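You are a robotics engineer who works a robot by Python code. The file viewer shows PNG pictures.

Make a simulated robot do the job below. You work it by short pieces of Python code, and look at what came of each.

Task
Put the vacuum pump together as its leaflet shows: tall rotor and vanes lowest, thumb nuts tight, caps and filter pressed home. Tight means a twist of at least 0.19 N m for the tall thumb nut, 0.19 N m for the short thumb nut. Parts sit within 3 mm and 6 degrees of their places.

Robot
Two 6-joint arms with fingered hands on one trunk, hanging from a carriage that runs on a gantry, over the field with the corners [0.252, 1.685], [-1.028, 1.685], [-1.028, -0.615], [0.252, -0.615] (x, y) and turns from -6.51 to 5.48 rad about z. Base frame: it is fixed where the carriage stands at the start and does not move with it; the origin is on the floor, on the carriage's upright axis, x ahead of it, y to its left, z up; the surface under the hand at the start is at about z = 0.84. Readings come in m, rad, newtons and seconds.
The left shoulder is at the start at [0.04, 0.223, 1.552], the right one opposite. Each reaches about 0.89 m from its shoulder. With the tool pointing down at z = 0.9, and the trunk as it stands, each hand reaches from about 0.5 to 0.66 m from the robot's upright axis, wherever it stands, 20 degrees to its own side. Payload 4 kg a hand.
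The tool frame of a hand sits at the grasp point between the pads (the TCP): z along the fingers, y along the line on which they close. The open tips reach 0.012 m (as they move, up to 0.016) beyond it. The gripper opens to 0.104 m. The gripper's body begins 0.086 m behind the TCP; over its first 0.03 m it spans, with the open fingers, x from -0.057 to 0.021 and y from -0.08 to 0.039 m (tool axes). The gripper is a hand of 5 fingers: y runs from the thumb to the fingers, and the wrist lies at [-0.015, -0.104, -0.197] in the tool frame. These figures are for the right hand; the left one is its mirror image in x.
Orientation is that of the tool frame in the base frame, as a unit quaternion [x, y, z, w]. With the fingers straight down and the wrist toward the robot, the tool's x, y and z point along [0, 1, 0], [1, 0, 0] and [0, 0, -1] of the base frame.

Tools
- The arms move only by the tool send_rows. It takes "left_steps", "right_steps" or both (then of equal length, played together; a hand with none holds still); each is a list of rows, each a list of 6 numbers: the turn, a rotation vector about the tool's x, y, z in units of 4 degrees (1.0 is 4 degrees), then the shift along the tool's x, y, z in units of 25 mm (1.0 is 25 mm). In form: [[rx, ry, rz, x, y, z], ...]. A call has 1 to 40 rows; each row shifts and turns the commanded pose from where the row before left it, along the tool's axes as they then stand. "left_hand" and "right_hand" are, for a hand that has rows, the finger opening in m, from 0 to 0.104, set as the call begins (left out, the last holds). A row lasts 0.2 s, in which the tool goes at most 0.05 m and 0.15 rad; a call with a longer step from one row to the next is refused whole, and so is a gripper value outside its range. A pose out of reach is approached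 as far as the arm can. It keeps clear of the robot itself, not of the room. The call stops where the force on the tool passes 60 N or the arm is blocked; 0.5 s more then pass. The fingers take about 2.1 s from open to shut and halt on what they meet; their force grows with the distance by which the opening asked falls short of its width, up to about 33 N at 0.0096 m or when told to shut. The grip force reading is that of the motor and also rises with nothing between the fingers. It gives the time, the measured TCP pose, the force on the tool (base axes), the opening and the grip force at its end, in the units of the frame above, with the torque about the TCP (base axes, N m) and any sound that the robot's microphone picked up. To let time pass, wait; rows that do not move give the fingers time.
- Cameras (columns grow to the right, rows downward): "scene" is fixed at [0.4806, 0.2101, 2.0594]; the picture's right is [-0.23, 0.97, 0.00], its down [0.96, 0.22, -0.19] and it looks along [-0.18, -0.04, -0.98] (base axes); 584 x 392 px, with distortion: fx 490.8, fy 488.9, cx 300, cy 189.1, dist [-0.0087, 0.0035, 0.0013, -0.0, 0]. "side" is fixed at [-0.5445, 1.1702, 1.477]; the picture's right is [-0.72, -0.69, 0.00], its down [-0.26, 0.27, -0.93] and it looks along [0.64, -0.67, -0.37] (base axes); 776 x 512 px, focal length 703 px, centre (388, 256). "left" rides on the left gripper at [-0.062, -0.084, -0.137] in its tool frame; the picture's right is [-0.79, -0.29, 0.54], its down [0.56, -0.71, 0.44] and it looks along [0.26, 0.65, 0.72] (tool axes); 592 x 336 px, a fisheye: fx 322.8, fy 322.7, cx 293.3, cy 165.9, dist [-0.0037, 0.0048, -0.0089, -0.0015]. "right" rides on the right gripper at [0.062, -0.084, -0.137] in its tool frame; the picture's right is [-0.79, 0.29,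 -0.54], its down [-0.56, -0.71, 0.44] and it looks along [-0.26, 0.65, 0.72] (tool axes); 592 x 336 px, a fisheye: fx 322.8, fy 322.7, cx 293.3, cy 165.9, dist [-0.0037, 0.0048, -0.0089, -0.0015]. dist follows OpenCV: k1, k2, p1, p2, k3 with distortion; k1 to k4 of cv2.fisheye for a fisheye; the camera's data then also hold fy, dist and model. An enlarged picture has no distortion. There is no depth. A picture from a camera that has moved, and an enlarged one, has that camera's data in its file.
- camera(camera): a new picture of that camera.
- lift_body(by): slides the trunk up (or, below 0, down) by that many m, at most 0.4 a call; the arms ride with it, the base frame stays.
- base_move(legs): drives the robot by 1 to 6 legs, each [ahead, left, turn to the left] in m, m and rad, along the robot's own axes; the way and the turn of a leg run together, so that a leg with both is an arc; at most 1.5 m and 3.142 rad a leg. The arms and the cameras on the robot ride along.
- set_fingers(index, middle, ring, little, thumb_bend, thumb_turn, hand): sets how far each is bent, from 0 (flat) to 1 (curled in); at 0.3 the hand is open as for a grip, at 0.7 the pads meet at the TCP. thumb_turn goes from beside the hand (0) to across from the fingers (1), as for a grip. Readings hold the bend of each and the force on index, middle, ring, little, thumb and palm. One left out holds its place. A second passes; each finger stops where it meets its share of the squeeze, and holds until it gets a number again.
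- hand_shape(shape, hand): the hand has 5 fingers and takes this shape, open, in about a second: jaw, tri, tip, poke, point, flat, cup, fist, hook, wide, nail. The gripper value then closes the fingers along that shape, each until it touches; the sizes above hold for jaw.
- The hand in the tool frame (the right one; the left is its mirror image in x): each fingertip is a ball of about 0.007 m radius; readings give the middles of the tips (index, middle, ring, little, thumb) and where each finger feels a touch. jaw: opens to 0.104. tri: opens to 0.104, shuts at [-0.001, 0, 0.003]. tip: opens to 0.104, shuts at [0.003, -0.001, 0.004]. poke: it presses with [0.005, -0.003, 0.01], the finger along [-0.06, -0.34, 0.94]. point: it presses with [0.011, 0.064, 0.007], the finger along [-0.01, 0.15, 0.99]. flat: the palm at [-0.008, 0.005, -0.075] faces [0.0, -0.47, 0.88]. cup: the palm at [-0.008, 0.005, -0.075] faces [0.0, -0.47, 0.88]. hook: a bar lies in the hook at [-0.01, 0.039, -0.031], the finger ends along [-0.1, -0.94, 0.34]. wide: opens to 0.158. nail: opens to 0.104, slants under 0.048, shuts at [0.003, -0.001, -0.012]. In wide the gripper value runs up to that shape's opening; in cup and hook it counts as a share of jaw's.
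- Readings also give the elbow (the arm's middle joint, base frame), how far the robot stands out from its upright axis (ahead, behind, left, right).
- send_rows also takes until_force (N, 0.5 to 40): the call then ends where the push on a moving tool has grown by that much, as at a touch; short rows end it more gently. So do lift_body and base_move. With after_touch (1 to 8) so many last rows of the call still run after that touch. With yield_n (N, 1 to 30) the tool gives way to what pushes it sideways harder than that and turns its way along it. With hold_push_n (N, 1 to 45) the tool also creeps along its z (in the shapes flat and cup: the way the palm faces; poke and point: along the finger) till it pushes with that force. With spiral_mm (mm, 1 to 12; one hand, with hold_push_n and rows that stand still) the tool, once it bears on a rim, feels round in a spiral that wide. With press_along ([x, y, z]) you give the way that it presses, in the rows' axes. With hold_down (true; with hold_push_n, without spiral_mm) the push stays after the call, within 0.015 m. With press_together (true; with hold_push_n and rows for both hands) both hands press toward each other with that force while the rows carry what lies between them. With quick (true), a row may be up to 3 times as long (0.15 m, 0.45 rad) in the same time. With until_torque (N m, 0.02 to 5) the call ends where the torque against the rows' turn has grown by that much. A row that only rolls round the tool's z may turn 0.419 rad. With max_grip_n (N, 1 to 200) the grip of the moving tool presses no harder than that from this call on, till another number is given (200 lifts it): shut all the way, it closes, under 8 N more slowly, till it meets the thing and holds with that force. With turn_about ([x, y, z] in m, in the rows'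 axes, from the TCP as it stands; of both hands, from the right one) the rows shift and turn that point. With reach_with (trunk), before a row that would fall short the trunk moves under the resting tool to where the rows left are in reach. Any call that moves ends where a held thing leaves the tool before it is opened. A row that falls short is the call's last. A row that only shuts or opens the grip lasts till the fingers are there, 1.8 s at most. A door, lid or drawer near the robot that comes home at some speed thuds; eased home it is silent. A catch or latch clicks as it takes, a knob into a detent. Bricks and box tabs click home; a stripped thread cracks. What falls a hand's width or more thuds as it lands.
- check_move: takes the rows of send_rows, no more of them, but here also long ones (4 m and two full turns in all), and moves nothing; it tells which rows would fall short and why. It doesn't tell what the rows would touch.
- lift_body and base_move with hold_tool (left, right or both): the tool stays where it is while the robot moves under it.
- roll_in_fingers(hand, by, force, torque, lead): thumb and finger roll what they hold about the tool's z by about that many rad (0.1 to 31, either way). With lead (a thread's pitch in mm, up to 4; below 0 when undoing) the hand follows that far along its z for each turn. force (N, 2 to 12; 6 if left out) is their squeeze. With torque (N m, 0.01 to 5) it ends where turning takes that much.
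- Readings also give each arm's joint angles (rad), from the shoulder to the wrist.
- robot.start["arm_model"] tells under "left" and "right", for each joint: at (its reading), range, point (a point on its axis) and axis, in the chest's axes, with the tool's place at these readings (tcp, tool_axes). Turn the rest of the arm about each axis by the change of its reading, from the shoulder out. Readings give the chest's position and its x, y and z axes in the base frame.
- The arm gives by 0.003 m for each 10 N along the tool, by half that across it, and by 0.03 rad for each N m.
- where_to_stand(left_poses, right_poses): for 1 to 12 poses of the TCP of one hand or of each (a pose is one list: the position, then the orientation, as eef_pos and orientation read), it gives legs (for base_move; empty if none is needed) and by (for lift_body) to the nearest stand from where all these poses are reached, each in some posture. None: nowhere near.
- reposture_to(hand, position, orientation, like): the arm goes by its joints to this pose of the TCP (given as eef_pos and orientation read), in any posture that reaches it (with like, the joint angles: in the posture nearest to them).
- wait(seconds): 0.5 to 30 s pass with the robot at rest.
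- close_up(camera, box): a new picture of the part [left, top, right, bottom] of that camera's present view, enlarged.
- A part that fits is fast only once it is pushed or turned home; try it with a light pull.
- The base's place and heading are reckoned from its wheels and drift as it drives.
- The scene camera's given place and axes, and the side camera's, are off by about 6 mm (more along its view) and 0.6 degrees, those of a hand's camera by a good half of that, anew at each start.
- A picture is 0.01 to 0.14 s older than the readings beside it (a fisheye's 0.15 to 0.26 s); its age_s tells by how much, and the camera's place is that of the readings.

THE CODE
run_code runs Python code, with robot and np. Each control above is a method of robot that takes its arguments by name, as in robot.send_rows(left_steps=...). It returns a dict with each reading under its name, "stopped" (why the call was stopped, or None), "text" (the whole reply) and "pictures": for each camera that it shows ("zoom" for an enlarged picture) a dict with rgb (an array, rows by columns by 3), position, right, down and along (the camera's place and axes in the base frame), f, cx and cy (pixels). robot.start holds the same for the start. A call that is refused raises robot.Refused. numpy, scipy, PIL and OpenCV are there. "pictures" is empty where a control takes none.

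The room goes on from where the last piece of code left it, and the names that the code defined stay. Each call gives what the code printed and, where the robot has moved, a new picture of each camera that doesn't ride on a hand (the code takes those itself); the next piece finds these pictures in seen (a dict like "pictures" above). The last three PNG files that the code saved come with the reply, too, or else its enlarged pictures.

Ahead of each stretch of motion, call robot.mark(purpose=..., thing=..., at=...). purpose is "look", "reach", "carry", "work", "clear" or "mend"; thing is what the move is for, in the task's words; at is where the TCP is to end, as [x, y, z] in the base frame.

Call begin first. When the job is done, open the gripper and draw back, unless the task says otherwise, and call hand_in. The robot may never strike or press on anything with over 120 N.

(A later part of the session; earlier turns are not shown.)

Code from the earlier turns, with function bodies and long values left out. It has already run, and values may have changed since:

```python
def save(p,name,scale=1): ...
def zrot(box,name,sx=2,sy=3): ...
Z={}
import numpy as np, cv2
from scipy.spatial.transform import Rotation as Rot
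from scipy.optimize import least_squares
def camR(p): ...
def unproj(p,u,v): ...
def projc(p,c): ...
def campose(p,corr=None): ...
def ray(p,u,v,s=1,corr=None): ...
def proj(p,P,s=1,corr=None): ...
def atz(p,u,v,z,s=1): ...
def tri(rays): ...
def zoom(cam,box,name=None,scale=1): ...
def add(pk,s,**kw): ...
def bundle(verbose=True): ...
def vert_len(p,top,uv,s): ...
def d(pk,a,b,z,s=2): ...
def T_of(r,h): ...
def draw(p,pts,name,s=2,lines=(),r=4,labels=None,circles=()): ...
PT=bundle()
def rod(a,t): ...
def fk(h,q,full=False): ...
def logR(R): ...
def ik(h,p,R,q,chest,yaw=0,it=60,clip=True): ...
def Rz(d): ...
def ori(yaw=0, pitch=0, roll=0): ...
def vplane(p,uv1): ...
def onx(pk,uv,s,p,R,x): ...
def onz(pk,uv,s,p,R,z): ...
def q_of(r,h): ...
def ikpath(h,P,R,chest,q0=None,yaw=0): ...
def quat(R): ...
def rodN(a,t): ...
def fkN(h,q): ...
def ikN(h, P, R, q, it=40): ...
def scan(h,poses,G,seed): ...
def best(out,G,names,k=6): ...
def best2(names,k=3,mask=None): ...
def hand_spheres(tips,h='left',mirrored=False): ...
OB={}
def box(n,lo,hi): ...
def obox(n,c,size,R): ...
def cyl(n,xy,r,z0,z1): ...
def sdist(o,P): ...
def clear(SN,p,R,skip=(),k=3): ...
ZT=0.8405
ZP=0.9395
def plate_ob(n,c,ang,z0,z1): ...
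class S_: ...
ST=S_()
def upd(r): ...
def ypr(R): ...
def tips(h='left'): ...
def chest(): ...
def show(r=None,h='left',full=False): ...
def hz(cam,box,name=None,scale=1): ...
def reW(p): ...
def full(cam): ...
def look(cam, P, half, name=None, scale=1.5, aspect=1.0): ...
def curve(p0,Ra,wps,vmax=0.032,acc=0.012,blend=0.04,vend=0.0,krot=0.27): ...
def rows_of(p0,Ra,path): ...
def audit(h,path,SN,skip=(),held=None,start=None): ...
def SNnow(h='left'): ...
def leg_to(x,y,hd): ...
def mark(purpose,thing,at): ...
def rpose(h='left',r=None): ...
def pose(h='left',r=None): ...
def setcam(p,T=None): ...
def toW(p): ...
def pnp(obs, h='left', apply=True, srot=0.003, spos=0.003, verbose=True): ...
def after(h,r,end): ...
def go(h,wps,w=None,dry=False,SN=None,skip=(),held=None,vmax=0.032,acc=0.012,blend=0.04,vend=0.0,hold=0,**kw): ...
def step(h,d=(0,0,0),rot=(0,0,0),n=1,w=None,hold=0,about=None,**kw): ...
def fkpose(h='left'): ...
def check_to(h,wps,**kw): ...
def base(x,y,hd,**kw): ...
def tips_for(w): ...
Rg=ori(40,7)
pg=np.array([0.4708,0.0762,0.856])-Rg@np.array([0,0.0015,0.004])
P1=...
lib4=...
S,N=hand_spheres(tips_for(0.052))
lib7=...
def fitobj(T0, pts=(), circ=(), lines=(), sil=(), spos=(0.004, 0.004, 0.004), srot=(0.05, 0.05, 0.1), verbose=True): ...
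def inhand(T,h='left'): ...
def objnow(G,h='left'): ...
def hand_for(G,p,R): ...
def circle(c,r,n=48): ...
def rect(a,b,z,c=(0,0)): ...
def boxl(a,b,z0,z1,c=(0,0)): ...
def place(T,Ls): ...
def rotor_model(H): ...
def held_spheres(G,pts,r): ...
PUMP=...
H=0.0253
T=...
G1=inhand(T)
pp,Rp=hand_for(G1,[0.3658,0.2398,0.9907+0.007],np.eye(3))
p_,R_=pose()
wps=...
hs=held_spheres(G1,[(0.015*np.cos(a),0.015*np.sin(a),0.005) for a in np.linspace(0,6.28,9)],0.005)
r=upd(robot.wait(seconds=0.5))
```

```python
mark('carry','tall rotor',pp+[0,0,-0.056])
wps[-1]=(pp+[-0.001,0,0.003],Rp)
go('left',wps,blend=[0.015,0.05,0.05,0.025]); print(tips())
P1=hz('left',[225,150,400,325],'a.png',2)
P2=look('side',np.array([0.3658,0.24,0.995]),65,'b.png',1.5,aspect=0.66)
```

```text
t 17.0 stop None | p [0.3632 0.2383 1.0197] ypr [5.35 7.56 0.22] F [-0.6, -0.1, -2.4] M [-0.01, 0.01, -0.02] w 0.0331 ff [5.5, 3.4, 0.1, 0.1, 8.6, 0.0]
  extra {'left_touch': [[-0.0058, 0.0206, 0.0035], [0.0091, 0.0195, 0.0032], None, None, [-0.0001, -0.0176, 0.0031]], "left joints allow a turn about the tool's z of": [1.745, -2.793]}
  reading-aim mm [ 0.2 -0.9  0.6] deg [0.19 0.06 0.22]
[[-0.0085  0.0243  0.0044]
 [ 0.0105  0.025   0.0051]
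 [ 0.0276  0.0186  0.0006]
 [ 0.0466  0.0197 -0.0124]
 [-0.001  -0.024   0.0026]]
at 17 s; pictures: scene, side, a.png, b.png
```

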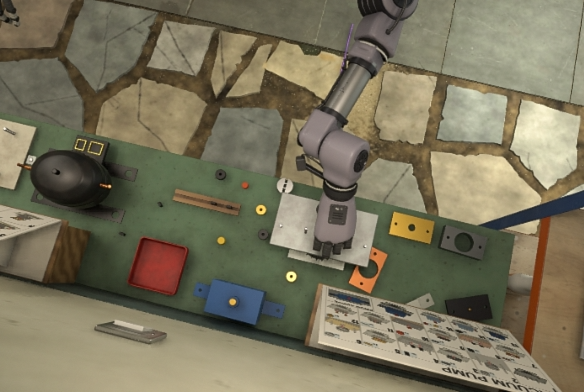

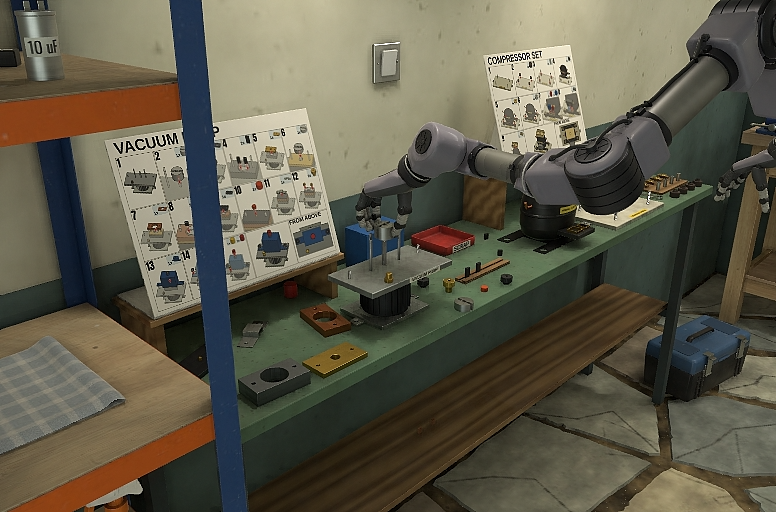

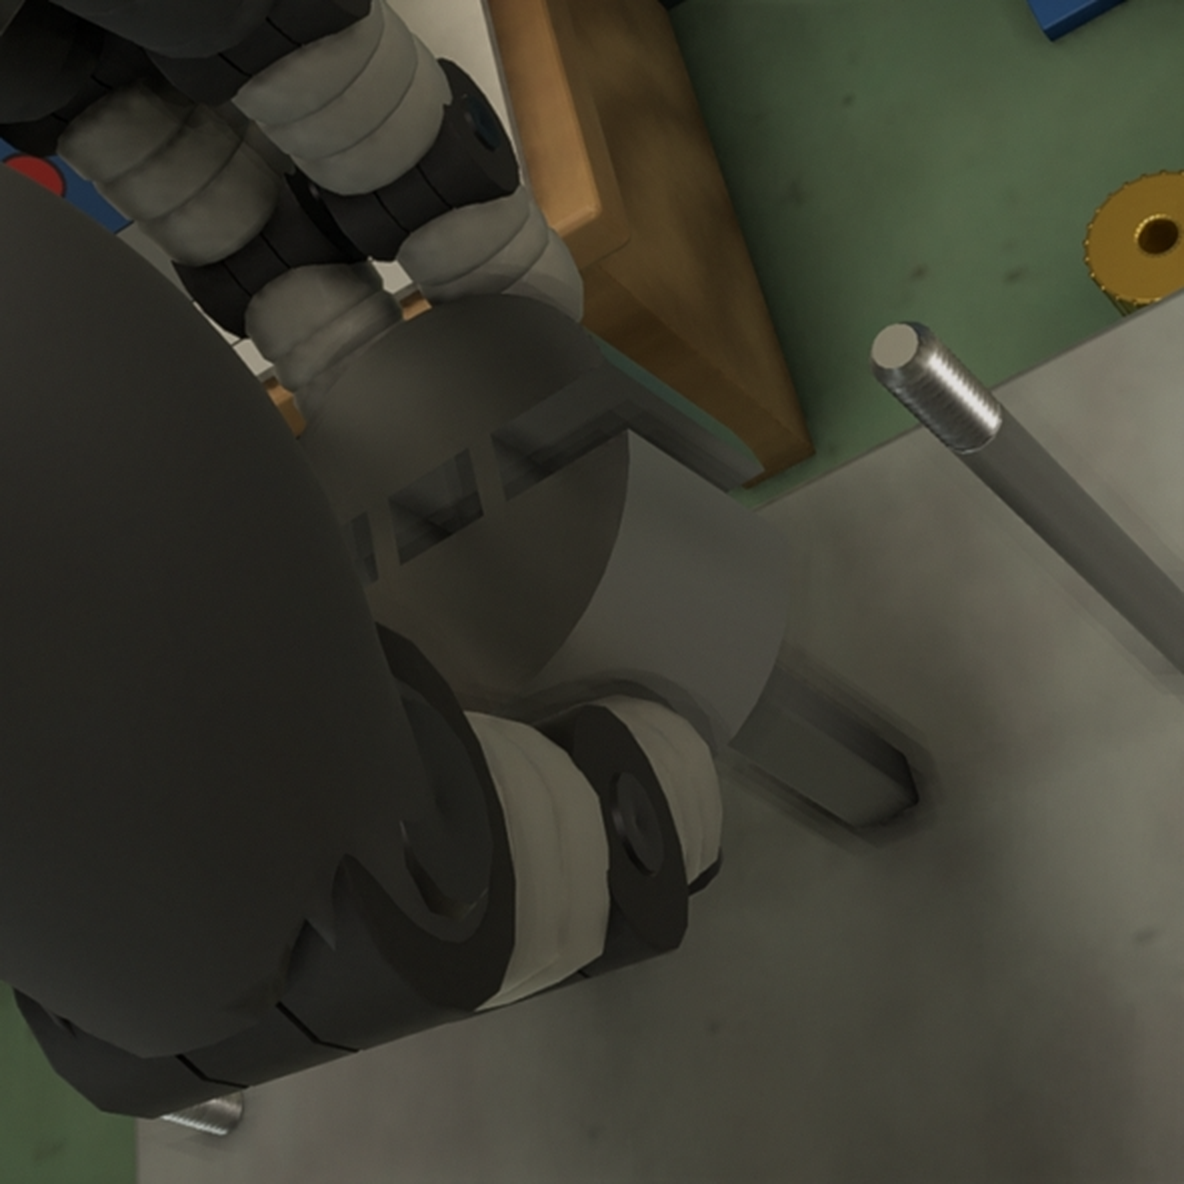

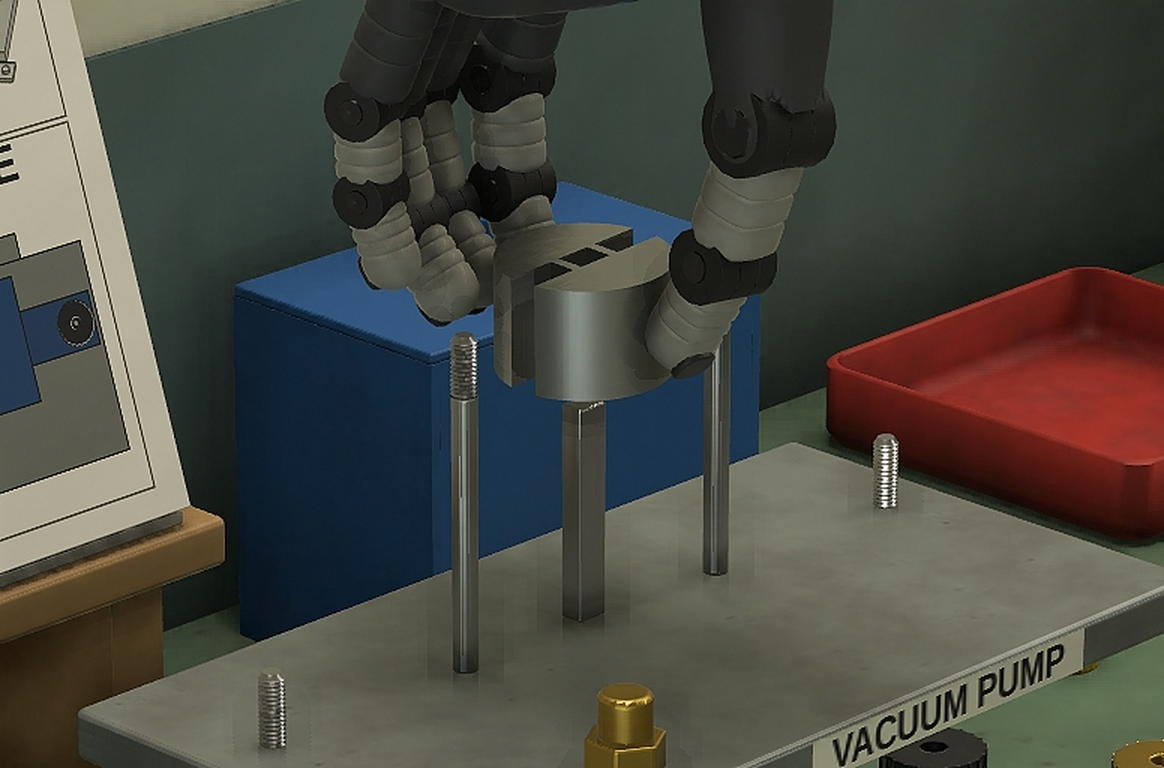

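```python
sx,sy=PT['shaft'][:2]
PT['shFR']=np.array([sx-0.003,sy-0.004,ZP]); PT['shBR']=np.array([sx+0.003,sy-0.004,ZP]); PT['shFL']=np.array([sx-0.003,sy+0.004,ZP])
pnp([(P1,2,dict(tallR=(896,346),nutT2=(1158,235),shFR=(918,801),shBR=(909,757),shFL=(868,826)))],srot=0.004)
T=fitobj(objnow(G1),pts=[(P1,2,(0.0033,0.0045,H),(389,497)),(P1,2,(0.0033,-0.0045,H),(469,448)),(P1,2,(-0.0033,-0.0045,H),(483,515)),(P1,2,(-0.0033,0.0045,H),(400,565)),(P1,2,(0.0035,-0.0198,H),(605,364)),(P1,2,(-0.0035,-0.0198,H),(629,430)),(P1,2,(0.0035,-0.0198,0),(764,470)),
 (P2,1.5,(0.0033,0.0045,H),(560,258)),(P2,1.5,(0.0033,-0.0045,H),(588,247)),(P2,1.5,(-0.0033,-0.0045,H),(607,256)),(P2,1.5,(-0.0033,0.0045,H),(578,267)),(P2,1.5,(-0.0035,0.0198,H),(535,287)),(P2,1.5,(-0.0035,0.0198,0),(536,397)),(P2,1.5,(0.0035,0.0198,0),(512,387)),(P2,1.5,(0.0035,-0.0198,H),(632,228)),(P2,1.5,(-0.0035,-0.0198,H),(657,237))],
 circ=[(P1,2,(0,0,H),0.0201,[(490,294),(612,560),(540,672)]),(P1,2,(0,0,0),0.0201,[(783,640),(745,725)])],sil=[(P2,1.5,(0,0,0),0.0201,[(494,300),(495,360)])])
G1=inhand(T)
draw(P1,[],'a.png',1.5,lines=place(T,rotor_model(H))+PUMP); draw(P2,[],'b.png',1.5,lines=place(T,rotor_model(H))+PUMP)
```

```text
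pnp shift mm [-0.47 -0.8   0.23] deg [0.11 0.18 0.15] vs reading [-0.7  0.1 -0.4] [-0.08  0.12 -0.08] [('tallR', 0.13), ('nutT2', 0.15), ('shFR', 0.75), ('shBR', 0.51), ('shFL', 0.7)]
fit p [0.3654 0.2396 0.9999] rot deg [-2.59 -1.16  1.42] sd [0.13 0.13 0.08] [0.28 0.31 0.34] res [ 0.4  0.3  0.   0.2  0.4  0.1  0.1  0.4  0.3  0.4  0.6  0.4  0.5  0.1  0.2  0.3  0.1  0.1 -0.   0.1  0.2 -0.2 -0.1]
at 17 s; pictures: a.png, b.png
```

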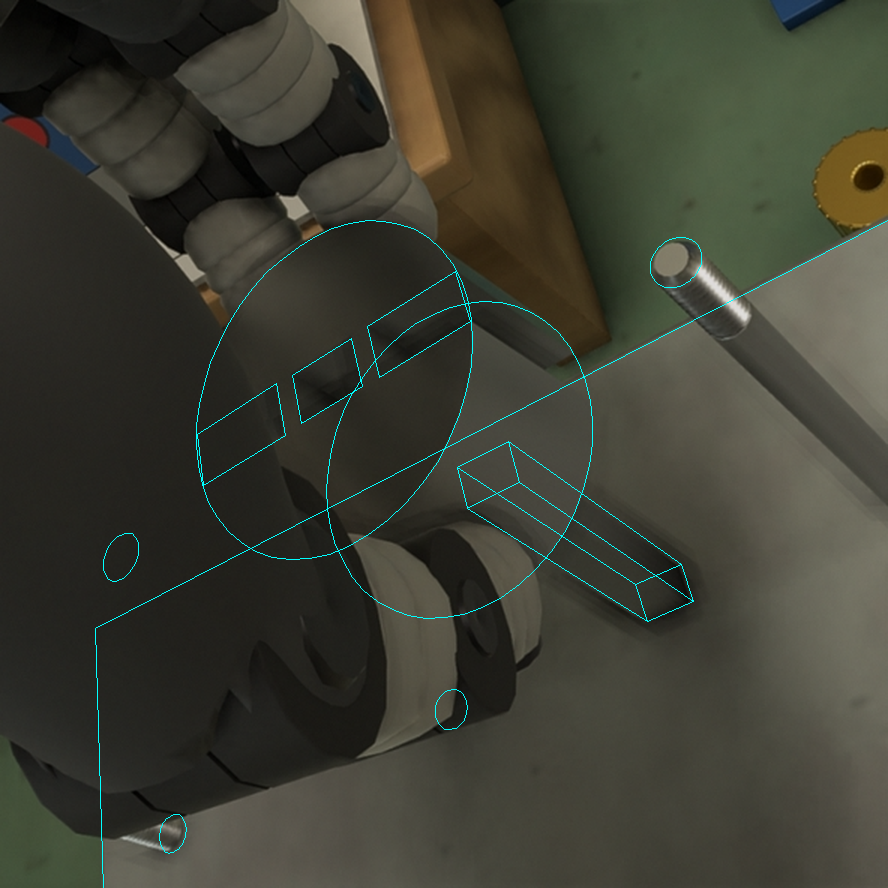

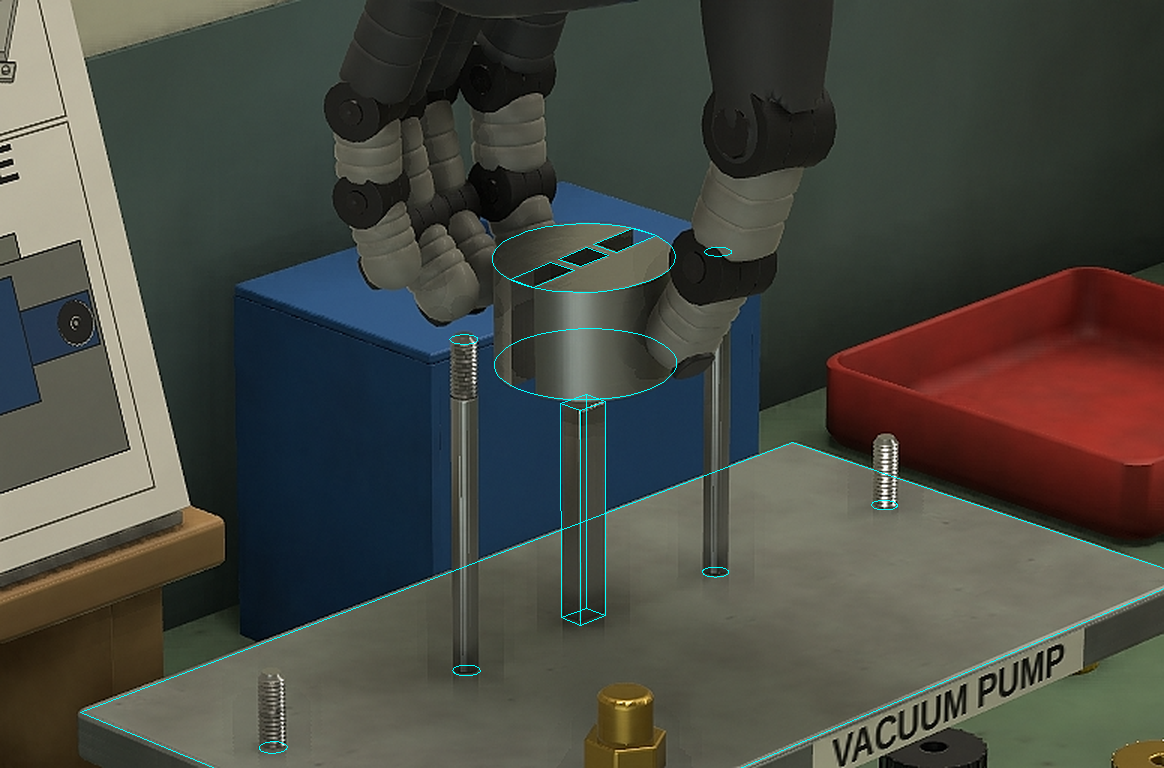

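```python
tgt=np.array([0.3659,0.2398,0.9907])
a=hand_for(G1,tgt+[0,0,0.003],np.eye(3)); b=hand_for(G1,tgt+[0,0,-0.012],np.eye(3)); print(ypr(a[1]))
print(clear(SNnow(),*hand_for(G1,[tgt[0],tgt[1],ZP],np.eye(3)),k=4))
r=go('left',[a,b],vmax=0.003,acc=0.002,blend=0.002,until_force=3)
P2=look('side',np.array([0.3658,0.24,0.995]),65); T=objnow(G1); print(T[0]); draw(P2,[],'b.png',1.5,lines=place(T,rotor_model(H)[:2]))
```

```text
[3.5379 6.4728 2.8333]
[(5.1, 'studL', 'l0'), (6.1, 'plate', 'tT'), (13.1, 'shaft', 'mT'), (15.6, 'motor', 'tT')]
t 19.5 stop stopped in row 10 (left hand): the force on the tool changed by as much as was asked; the commanded pose now lies on the row's line, as far along as the tool got | p [0.3645 0.2395 1.0105] ypr [3.66 6.26 2.89] F [-0.5, 0.1, -2.7] M [0.01, 0.01, -0.04] w 0.0334 ff [6.5, 4.0, 0.1, 0.0, 10.1, 0.0]
  extra {'left_touch': [[-0.0064, 0.0208, 0.0029], [0.0095, 0.0196, 0.0027], None, None, [-0.0002, -0.0178, 0.0027]], "left joints allow a turn about the tool's z of": [1.745, -2.793], 'stopped in row 10 (left hand)': "the force on the tool changed by as much as was asked; the commanded pose now lies on the row's line, as far along as the tool got"}
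  reading-aim mm [ 1.1  1.7 12.4] deg [0.04 0.22 0.13]
[0.3669 0.2415 0.9911]
at 19 s; pictures: scene, side, b.png
```

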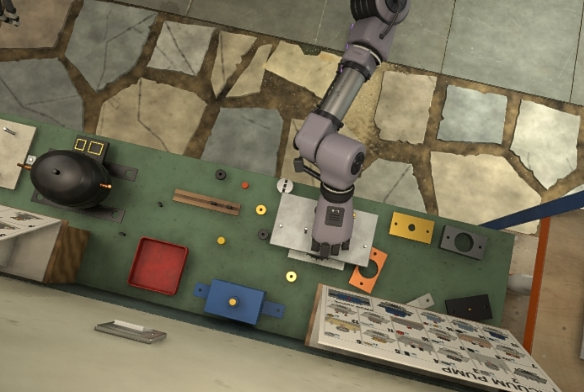

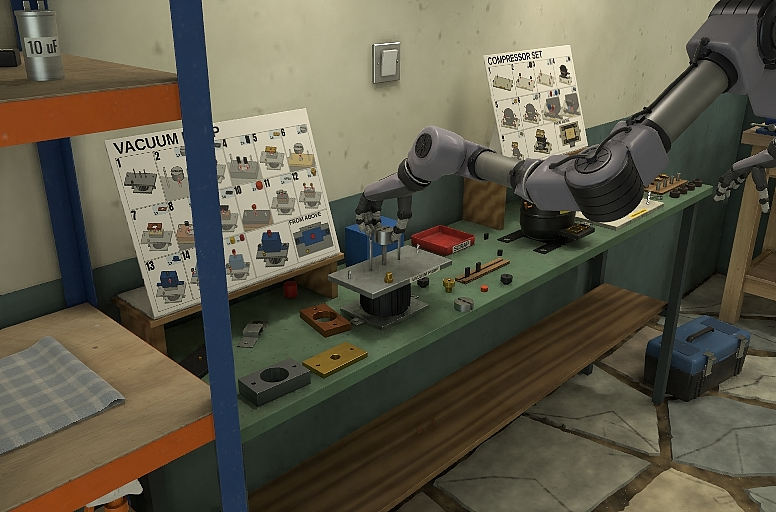

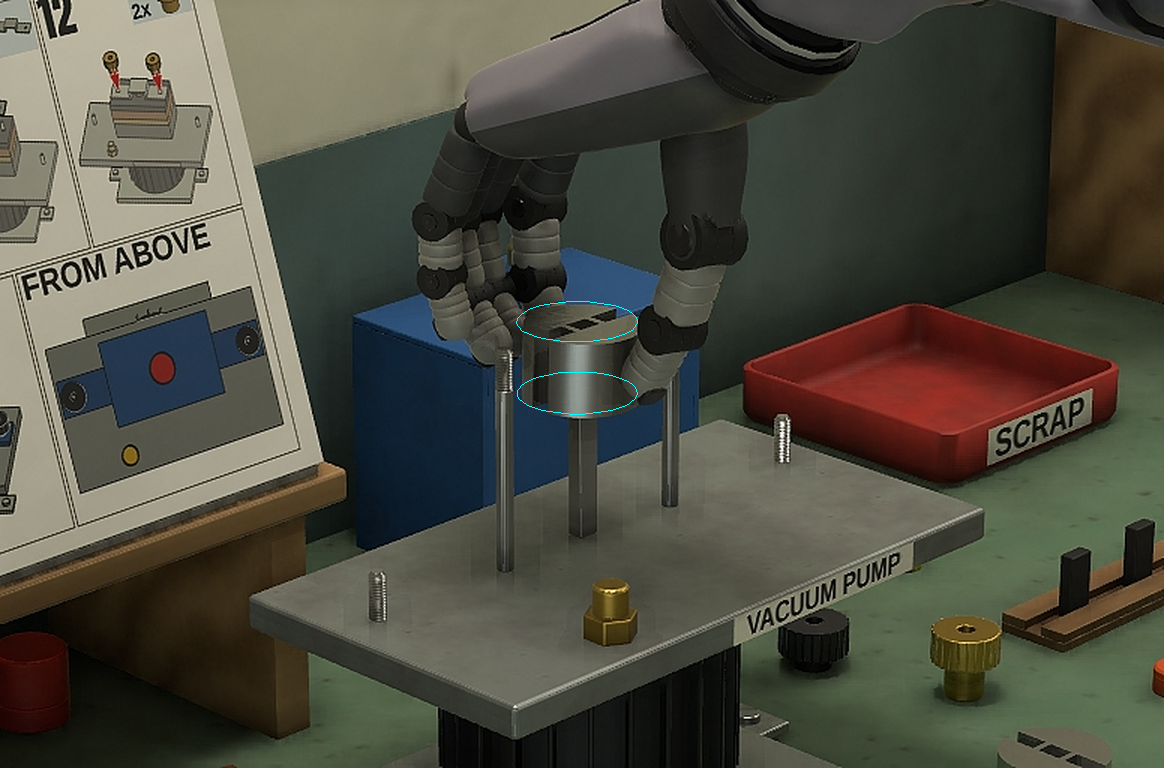

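```python
lib8=r'''
def after(h,r,path,start):
    end=path[-1]
    if r['stopped'] is None: ST.cur[h]=end
    else:
        rp,rR=rpose(h); bestv=None; prev=start
        for nx in path:
            d=nx[0]-prev[0]; t=np.clip((rp-prev[0])@d/max(d@d,1e-12),0,1); q=prev[0]+t*d; e=np.linalg.norm(q-rp)+0.05*np.linalg.norm(logR(nx[1]@rR.T))
            if bestv is None or e<bestv[0]: bestv=(e,q,Rot.from_rotvec(t*logR(nx[1]@prev[1].T)).as_matrix()@prev[1])
            prev=nx
        ST.cur[h]=(bestv[1],bestv[2]) if bestv[0]<0.005 else (rp,rR)
    show(r,h); p,R=rpose(h); c=ST.cur[h]; print('  cur',c[0],'reading-cur mm',np.round(1000*(p-c[0]),1),'deg',np.round(np.degrees(logR(R@c[1].T)),2))
def show(r=None,h='left',full=False):
    r=r or ST.last; p,R=rpose(h,r)
    print('t',r['t'],'stop',(r['stopped'] or '')[:150],'| p',p,'ypr',np.round(ypr(R),2),'F',r[h+'_wrist_force'],'M',r[h+'_moment'],'w',r[h+'_width'],'ff',r[h+'_finger forces'])
    if full: print('  tips',r[h+'_fingertips'],'bend',r[h+'_bend'],'q',r[h+'_joint angles'],'chest',r['chest position'])
    known=set(robot.start.keys()); oth='right' if h=='left' else 'left'
    ex={k:v for k,v in r.items() if k not in known and 'joints allow' not in k and not k.startswith('stopped') and not k.startswith(oth+'_mean')}
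    if ex: print('  extra',ex)
    ls=[l for l in r['text'].split('\n') if l.split(':')[0] not in r]
    if ls: print('  text',ls)
def go(h,wps,w=None,dry=False,SN=None,skip=(),held=None,vmax=0.032,acc=0.012,blend=0.04,vend=0.0,hold=0,**kw):
    p0,Ra=pose(h); path=curve(p0,Ra,[(np.array(p,float),R) for p,R in wps],vmax,acc,blend,vend)
    rows=rows_of(p0,Ra,path)+[[0.]*6]*hold
    if dry:
        audit(h,path,SN or (hand_spheres(tips_for(w),h) if w is not None else SNnow(h)),skip,held)
        if dry=='check': print(robot.check_move(**{h+'_steps':rows[:40]})['text'].split('\n')[0])
        return
    assert len(rows)<=40,len(rows)
    a={h+'_steps':rows}
    if w is not None: a[h+'_hand']=float(w)
    r=upd(robot.send_rows(**a,**kw)); after(h,r,path,(p0,Ra)); return r
def step(h,d=(0,0,0),rot=(0,0,0),n=1,w=None,hold=0,about=None,**kw):
    p0,Ra=pose(h); d=np.array(d,float); c=p0 if about is None else np.array(about); path=[]
    for t in np.linspace(0,1,n+1)[1:]:
        Q=Rot.from_rotvec(np.radians(rot)*t).as_matrix(); path.append((c+Q@(p0-c)+d*t,Q@Ra))
    a={h+'_steps':rows_of(p0,Ra,path)+[[0.]*6]*hold}
    if w is not None: a[h+'_hand']=float(w)
    r=upd(robot.send_rows(**a,**kw)); after(h,r,path,(p0,Ra)); return r
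def sidez(P,name='b.png',half=65,scale=1.5,lines=()):
    p=look('side',np.array(P,float),half,aspect=0.66)
    if name: draw(p,[],name,scale,lines=lines)
    return p
'''
open('lib8.py','w').write(lib8); exec(lib8)
ST.cur['left']=hand_for(G1,[tgt[0],tgt[1],0.9902],np.eye(3))
r=step('left',(0,0,-0.053),n=16,until_force=5)
T=objnow(G1); print(T[0]); P2=sidez([0.3658,0.24,0.98],lines=place(T,rotor_model(H)[:2]))
```

```text
t 23.5 stop stopped in row 16 (left hand): the force on the tool changed by as much as was asked; the commanded pose now lies on the row's line, as far along as t | p [0.3649 0.2391 0.9606] ypr [3.66 6.26 2.89] F [-1.1, -0.4, -0.1] M [0.01, 0.06, 0.0] w 0.0334 ff [6.5, 5.1, 0.1, 0.1, 12.2, 0.0]
  extra {'left_touch': [[-0.0062, 0.0197, 0.0031], [0.009, 0.0196, 0.0024], None, None, [0.001, -0.0194, 0.0031]]}
  cur [0.3634 0.2378 0.9606] reading-cur mm [1.5 1.3 0. ] deg [0.04 0.22 0.13]
[0.3659 0.2398 0.9412]
at 24 s; pictures: scene, side, b.png
```

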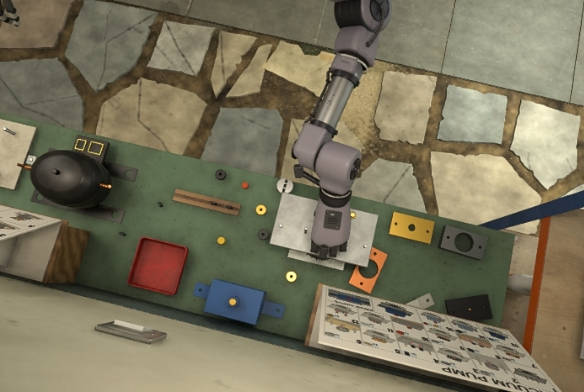

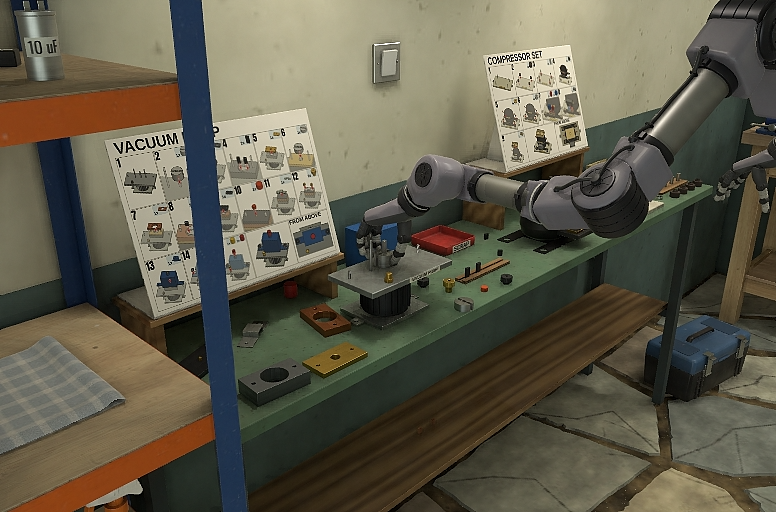

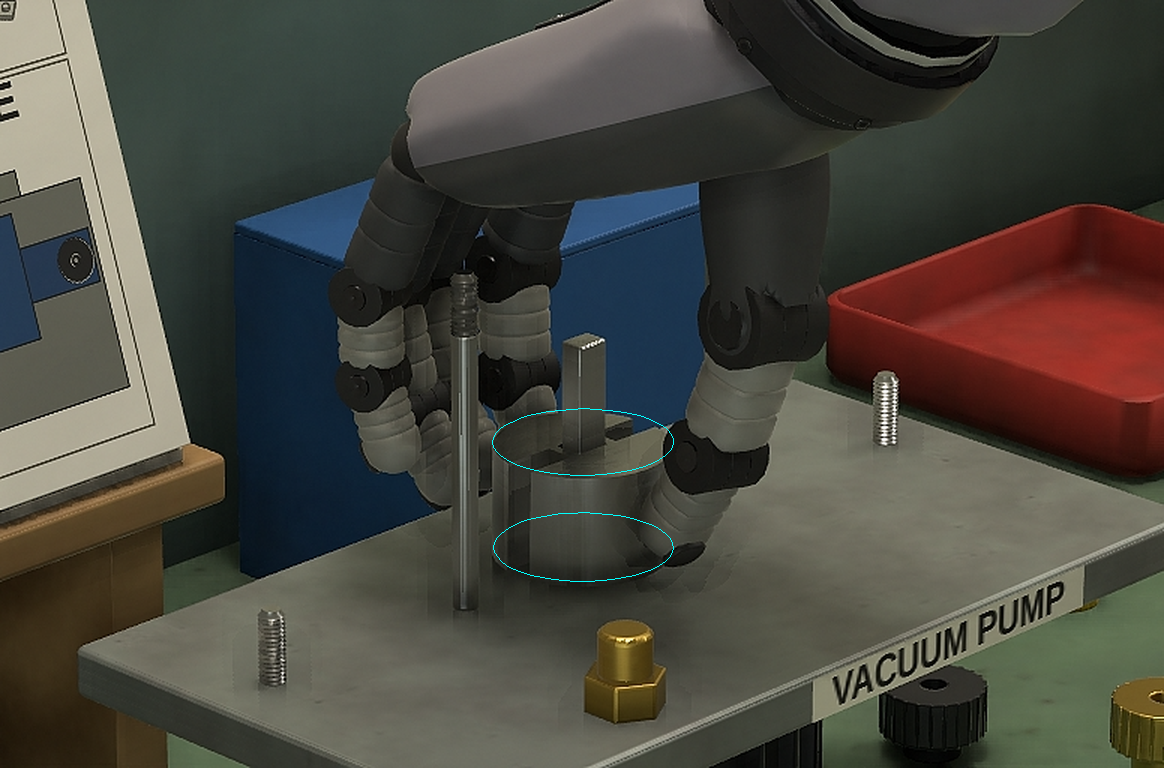

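```python
lib8=lib8.replace("vend=0.0,hold=0,**kw):\n    p0,Ra=pose(h); path=curve","vend=0.0,hold=0,pre=0,**kw):\n    p0,Ra=pose(h); path=curve").replace("    rows=rows_of(p0,Ra,path)+[[0.]*6]*hold\n","    rows=[[0.]*6]*pre+rows_of(p0,Ra,path)+[[0.]*6]*hold\n")
open('lib8.py','w').write(lib8); exec(lib8)
cyl('rotT',PT['shaft'],0.0201,ZP,ZP+0.0253)
p_,R_=pose(); wps=[(p_+[0,0,0.05],R_),([0.335,0.27,1.055],ori(0,0))]
go('left',wps,w=0.05,dry=True,blend=0.03)
mark('clear','tall rotor',wps[-1][0])
go('left',wps,w=0.074,pre=2,blend=0.03,max_grip_n=200)
mark('reach','grey chamber',[0.2875,0.58,0.8615])
base(-0.24,0.0,-12)
draw(Z['c10'],[],'a.png',2)
```

```text
rows 7 ik err 0.0055 margin 0.59 dq 0.19 |q6| 0.44 clear [(3.5, 'rotT', 'mT', 0), (8.9, 'plate', 'tT', 0), (12.1, 'studL', 'l0', 0), (18.8, 'shaft', 'iT', 2)] arm (134.0, 'studR', 'arm')
t 27.2 stop  | p [0.3371 0.271  1.0518] ypr [0.08 0.24 0.08] F [-1.0, -0.7, 0.2] M [0.03, 0.01, 0.0] w 0.0718 ff [0.0, 0.0, 0.0, 0.0, 0.0, 0.0]
  cur [0.335 0.27  1.055] reading-cur mm [ 2.1  1.  -3.2] deg [ 0.08 -0.24  0.08]
t 29.3 stop  | p [0.3363 0.5128 1.0532] ypr [0.16 0.16 0.16] F [-0.4, -0.7, -0.3] M [0.0, 0.02, -0.04] w 0.0718 ff [0.1, 0.0, 0.0, 0.0, 0.1, 0.0]
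  chest (array([-0.241 ,  0.0029,  1.4023]), np.float64(-0.2088095146191985))
at 29 s; pictures: scene, side, a.png
```

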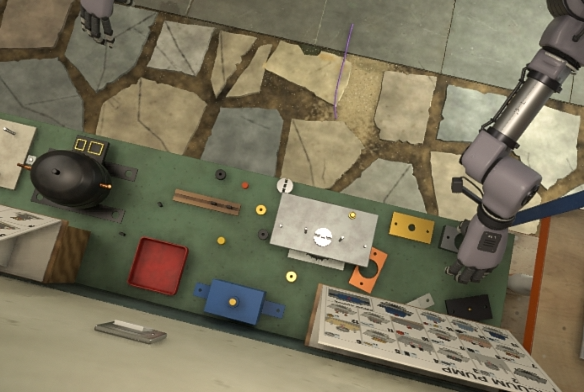

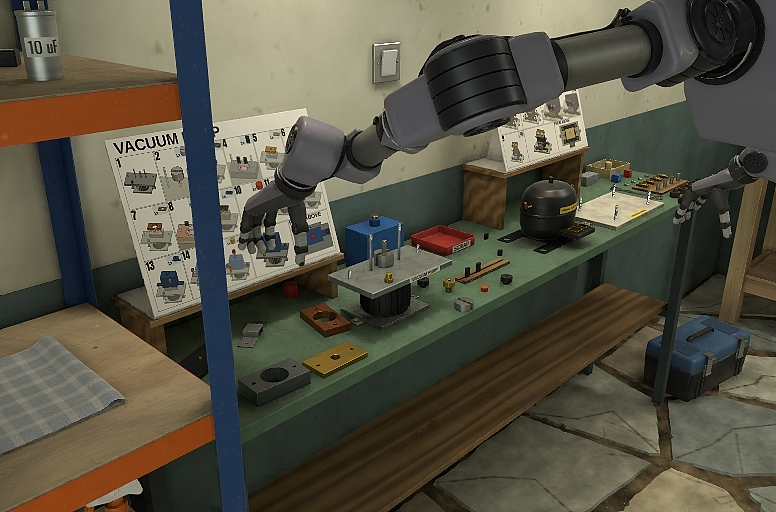

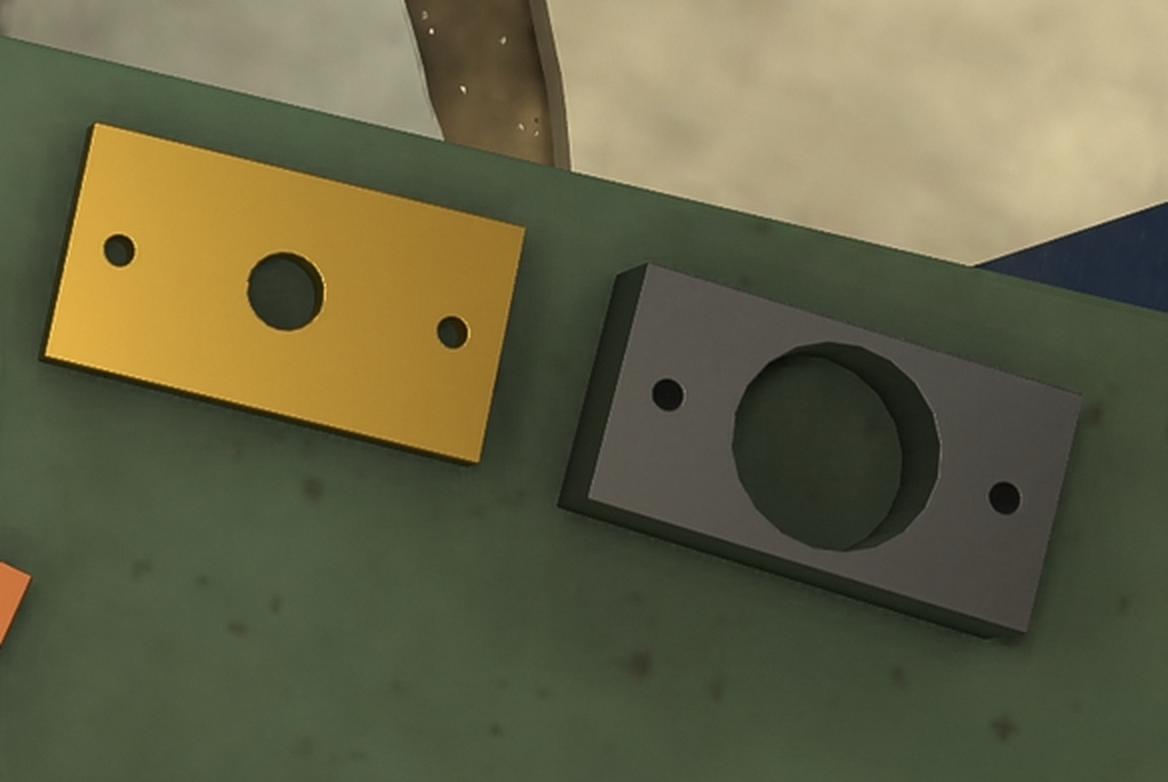

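```python
g=[atz(Z['c10'],*uv,0.8666,2) for uv in [(668,394),(1004,497),(648,262),(1082,394),(1027,633),(589,497)]]
y_=[atz(Z['c10'],*uv,0.850,2) for uv in [(119,250),(453,332),(94,123),(526,228),(479,461),(44,355)]]
def plate_from(g,n):
    c=np.mean(g[2:],0); ang=np.degrees(np.arctan2(*(g[1]-g[0])[1::-1]))-90
    print(n,'c',c,'holes mid',(g[0]+g[1])/2,'ang',ang,'pitch',np.linalg.norm(g[1]-g[0]),'L',np.linalg.norm(g[3]-g[2]),'W',np.linalg.norm(g[4]-g[3]),np.linalg.norm(g[5]-g[2]))
    for k,q in zip(['hR','hL','FR','FL','BL','BR'],g): PT[n+k]=q
    return c,ang
cg,ag=plate_from(g,'g'); cy,ay=plate_from(y_,'y')
Rg=ori(ag); pg=np.array([cg[0],cg[1],0.8615])-Rg@np.array([0.002,0,0])
wps=[(pg+[0.004,-0.008,0.10],Rg),(pg+[0,0,0.035],Rg)]
go('left',wps,dry=True)
go('left',wps)
P1=hz('left',[200,90,450,336]); names=[n for n in PT if not n.startswith(('tL','tR'))]; draw(P1,[PT[n] for n in names],'a.png',2,r=3)
```

```text
g c [0.2872 0.5798 0.8666] holes mid [0.2871 0.5797 0.8666] ang -3.6105792143647335 pitch 0.07983550807394198 L 0.10351101670912206 W 0.0572927721688139 0.05693196435712538
y c [0.2794 0.4524 0.85  ] holes mid [0.2794 0.4524 0.85  ] ang -0.27287396584269175 pitch 0.0802574412360174 L 0.10420021727017319 W 0.056575915910971275 0.05671480686195274
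rows 9 ik err 0.2351 margin 0.00 dq 1.30 |q6| 0.00 clear [(22.8, 'grey', 'mT', 8), (44.8, 'table', 'mT', 8), (70.7, 'brass', 'iT', 8), (73.4, 'rack', 'wr', 7)] arm (92.6, 'rack', 'arm')
t 31.5 stop  | p [0.2867 0.5784 0.8966] ypr [-3.49  0.09 -0.24] F [0.2, 0.3, 0.3] M [0.01, 0.01, 0.0] w 0.0718 ff [0.0, 0.0, 0.0, 0.1, 0.0, 0.0]
  cur [0.2871 0.5778 0.8965] reading-cur mm [-0.4  0.6  0.1] deg [-0.25 -0.07  0.12]
at 31 s; pictures: scene, side, a.png
```

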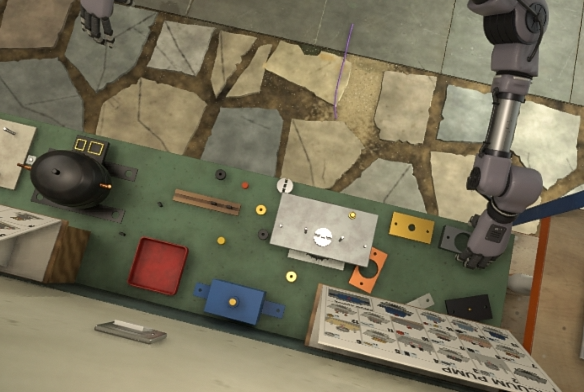

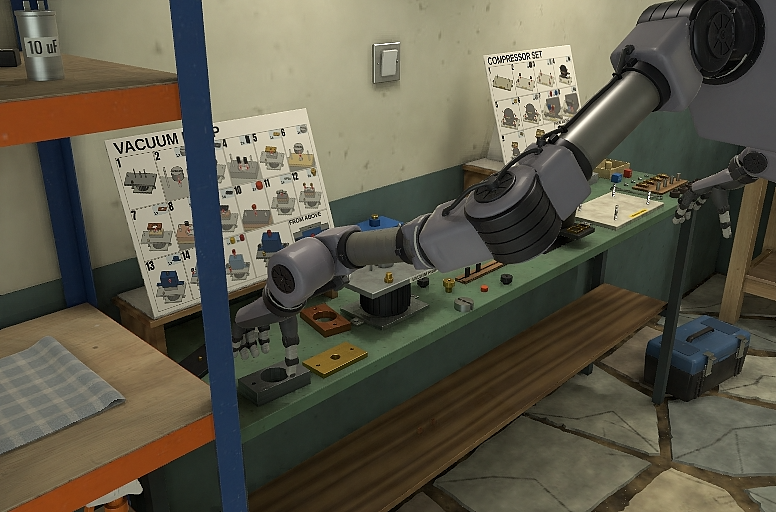

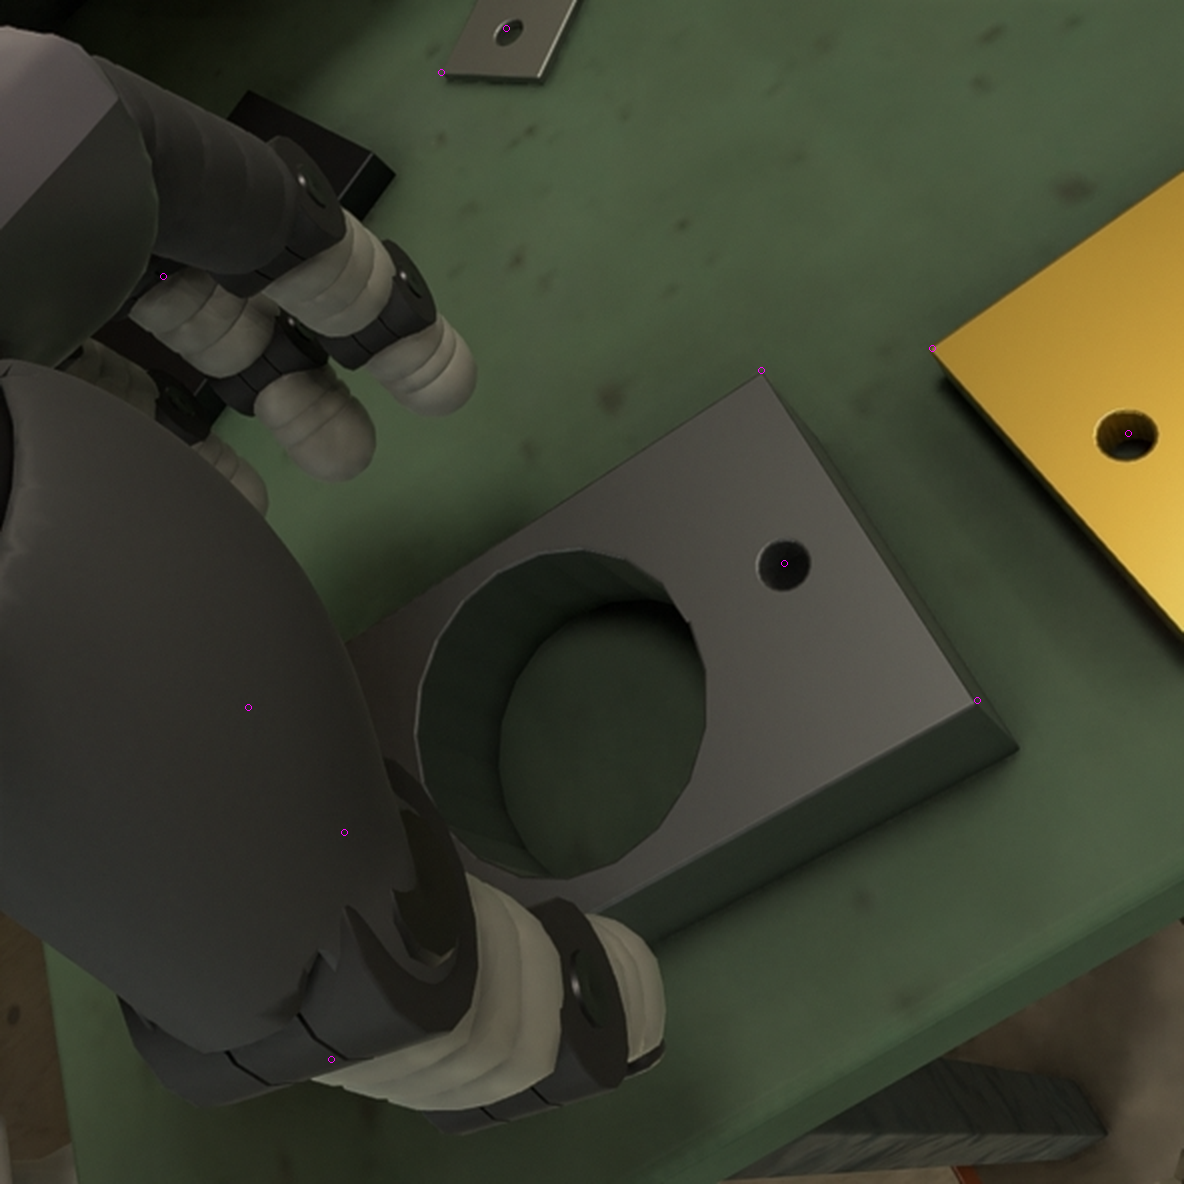

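```python
pnp([(P1,2,dict(gBR=(762,374),gFR=(976,703),ghR=(783,565),yBL=(932,350),yhL=(1126,435),brh1=(508,32)))])
print(ST.last['left_joint angles'])
r=go('left',[(pg,Rg)],vmax=0.015)
r=step('left',w=0.046,hold=3); print(tips())
P1=hz('left',[225,130,425,330],'a.png',1.5)
```

```text
pnp shift mm [-0.36 -0.29  1.06] deg [ 0.03 -0.06 -0.02] vs reading [ 0.  -0.9  1. ] [ 0.27  0.01 -0.15] [('gBR', 0.19), ('gFR', 0.15), ('ghR', 0.16), ('yBL', 0.21), ('yhL', 0.13), ('brh1', 0.11)]
[-0.176, 0.997, 0.0, 1.278, 1.185, -0.602, -0.188]
t 33.0 stop  | p [0.287  0.5775 0.8594] ypr [-3.49  0.08 -0.08] F [0.0, 0.2, 0.3] M [-0.02, 0.02, 0.0] w 0.0718 ff [0.0, 0.0, 0.0, 0.1, 0.1, 0.0]
  cur [0.2871 0.5778 0.8615] reading-cur mm [-0.1 -0.3 -2.1] deg [-0.08 -0.08  0.12]
t 34.9 stop  | p [0.2871 0.5773 0.8597] ypr [-3.4 -0.   0. ] F [-0.5, 0.7, 0.2] M [0.05, -0.03, 0.04] w 0.0516 ff [5.4, 3.4, 1.2, 0.7, 9.5, 0.1]
  extra {'left_mean force': [-0.34, 0.4, 0.19], 'left_touch': [[-0.009, 0.0282, 0.0041], [0.0108, 0.0288, 0.0044], [0.0286, 0.028, 0.001], [0.0499, 0.029, -0.0061], [-0.0001, -0.0291, 0.0031]]}
  cur [0.2871 0.5778 0.8615] reading-cur mm [ 0.  -0.5 -1.8] deg [-0.    0.    0.21]
[[-0.0091  0.0341  0.0035]
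 [ 0.011   0.0339  0.004 ]
 [ 0.0286  0.0354  0.0006]
 [ 0.0499  0.031  -0.0117]
 [ 0.0002 -0.035   0.0029]]
at 35 s; pictures: scene, side, a.png
```

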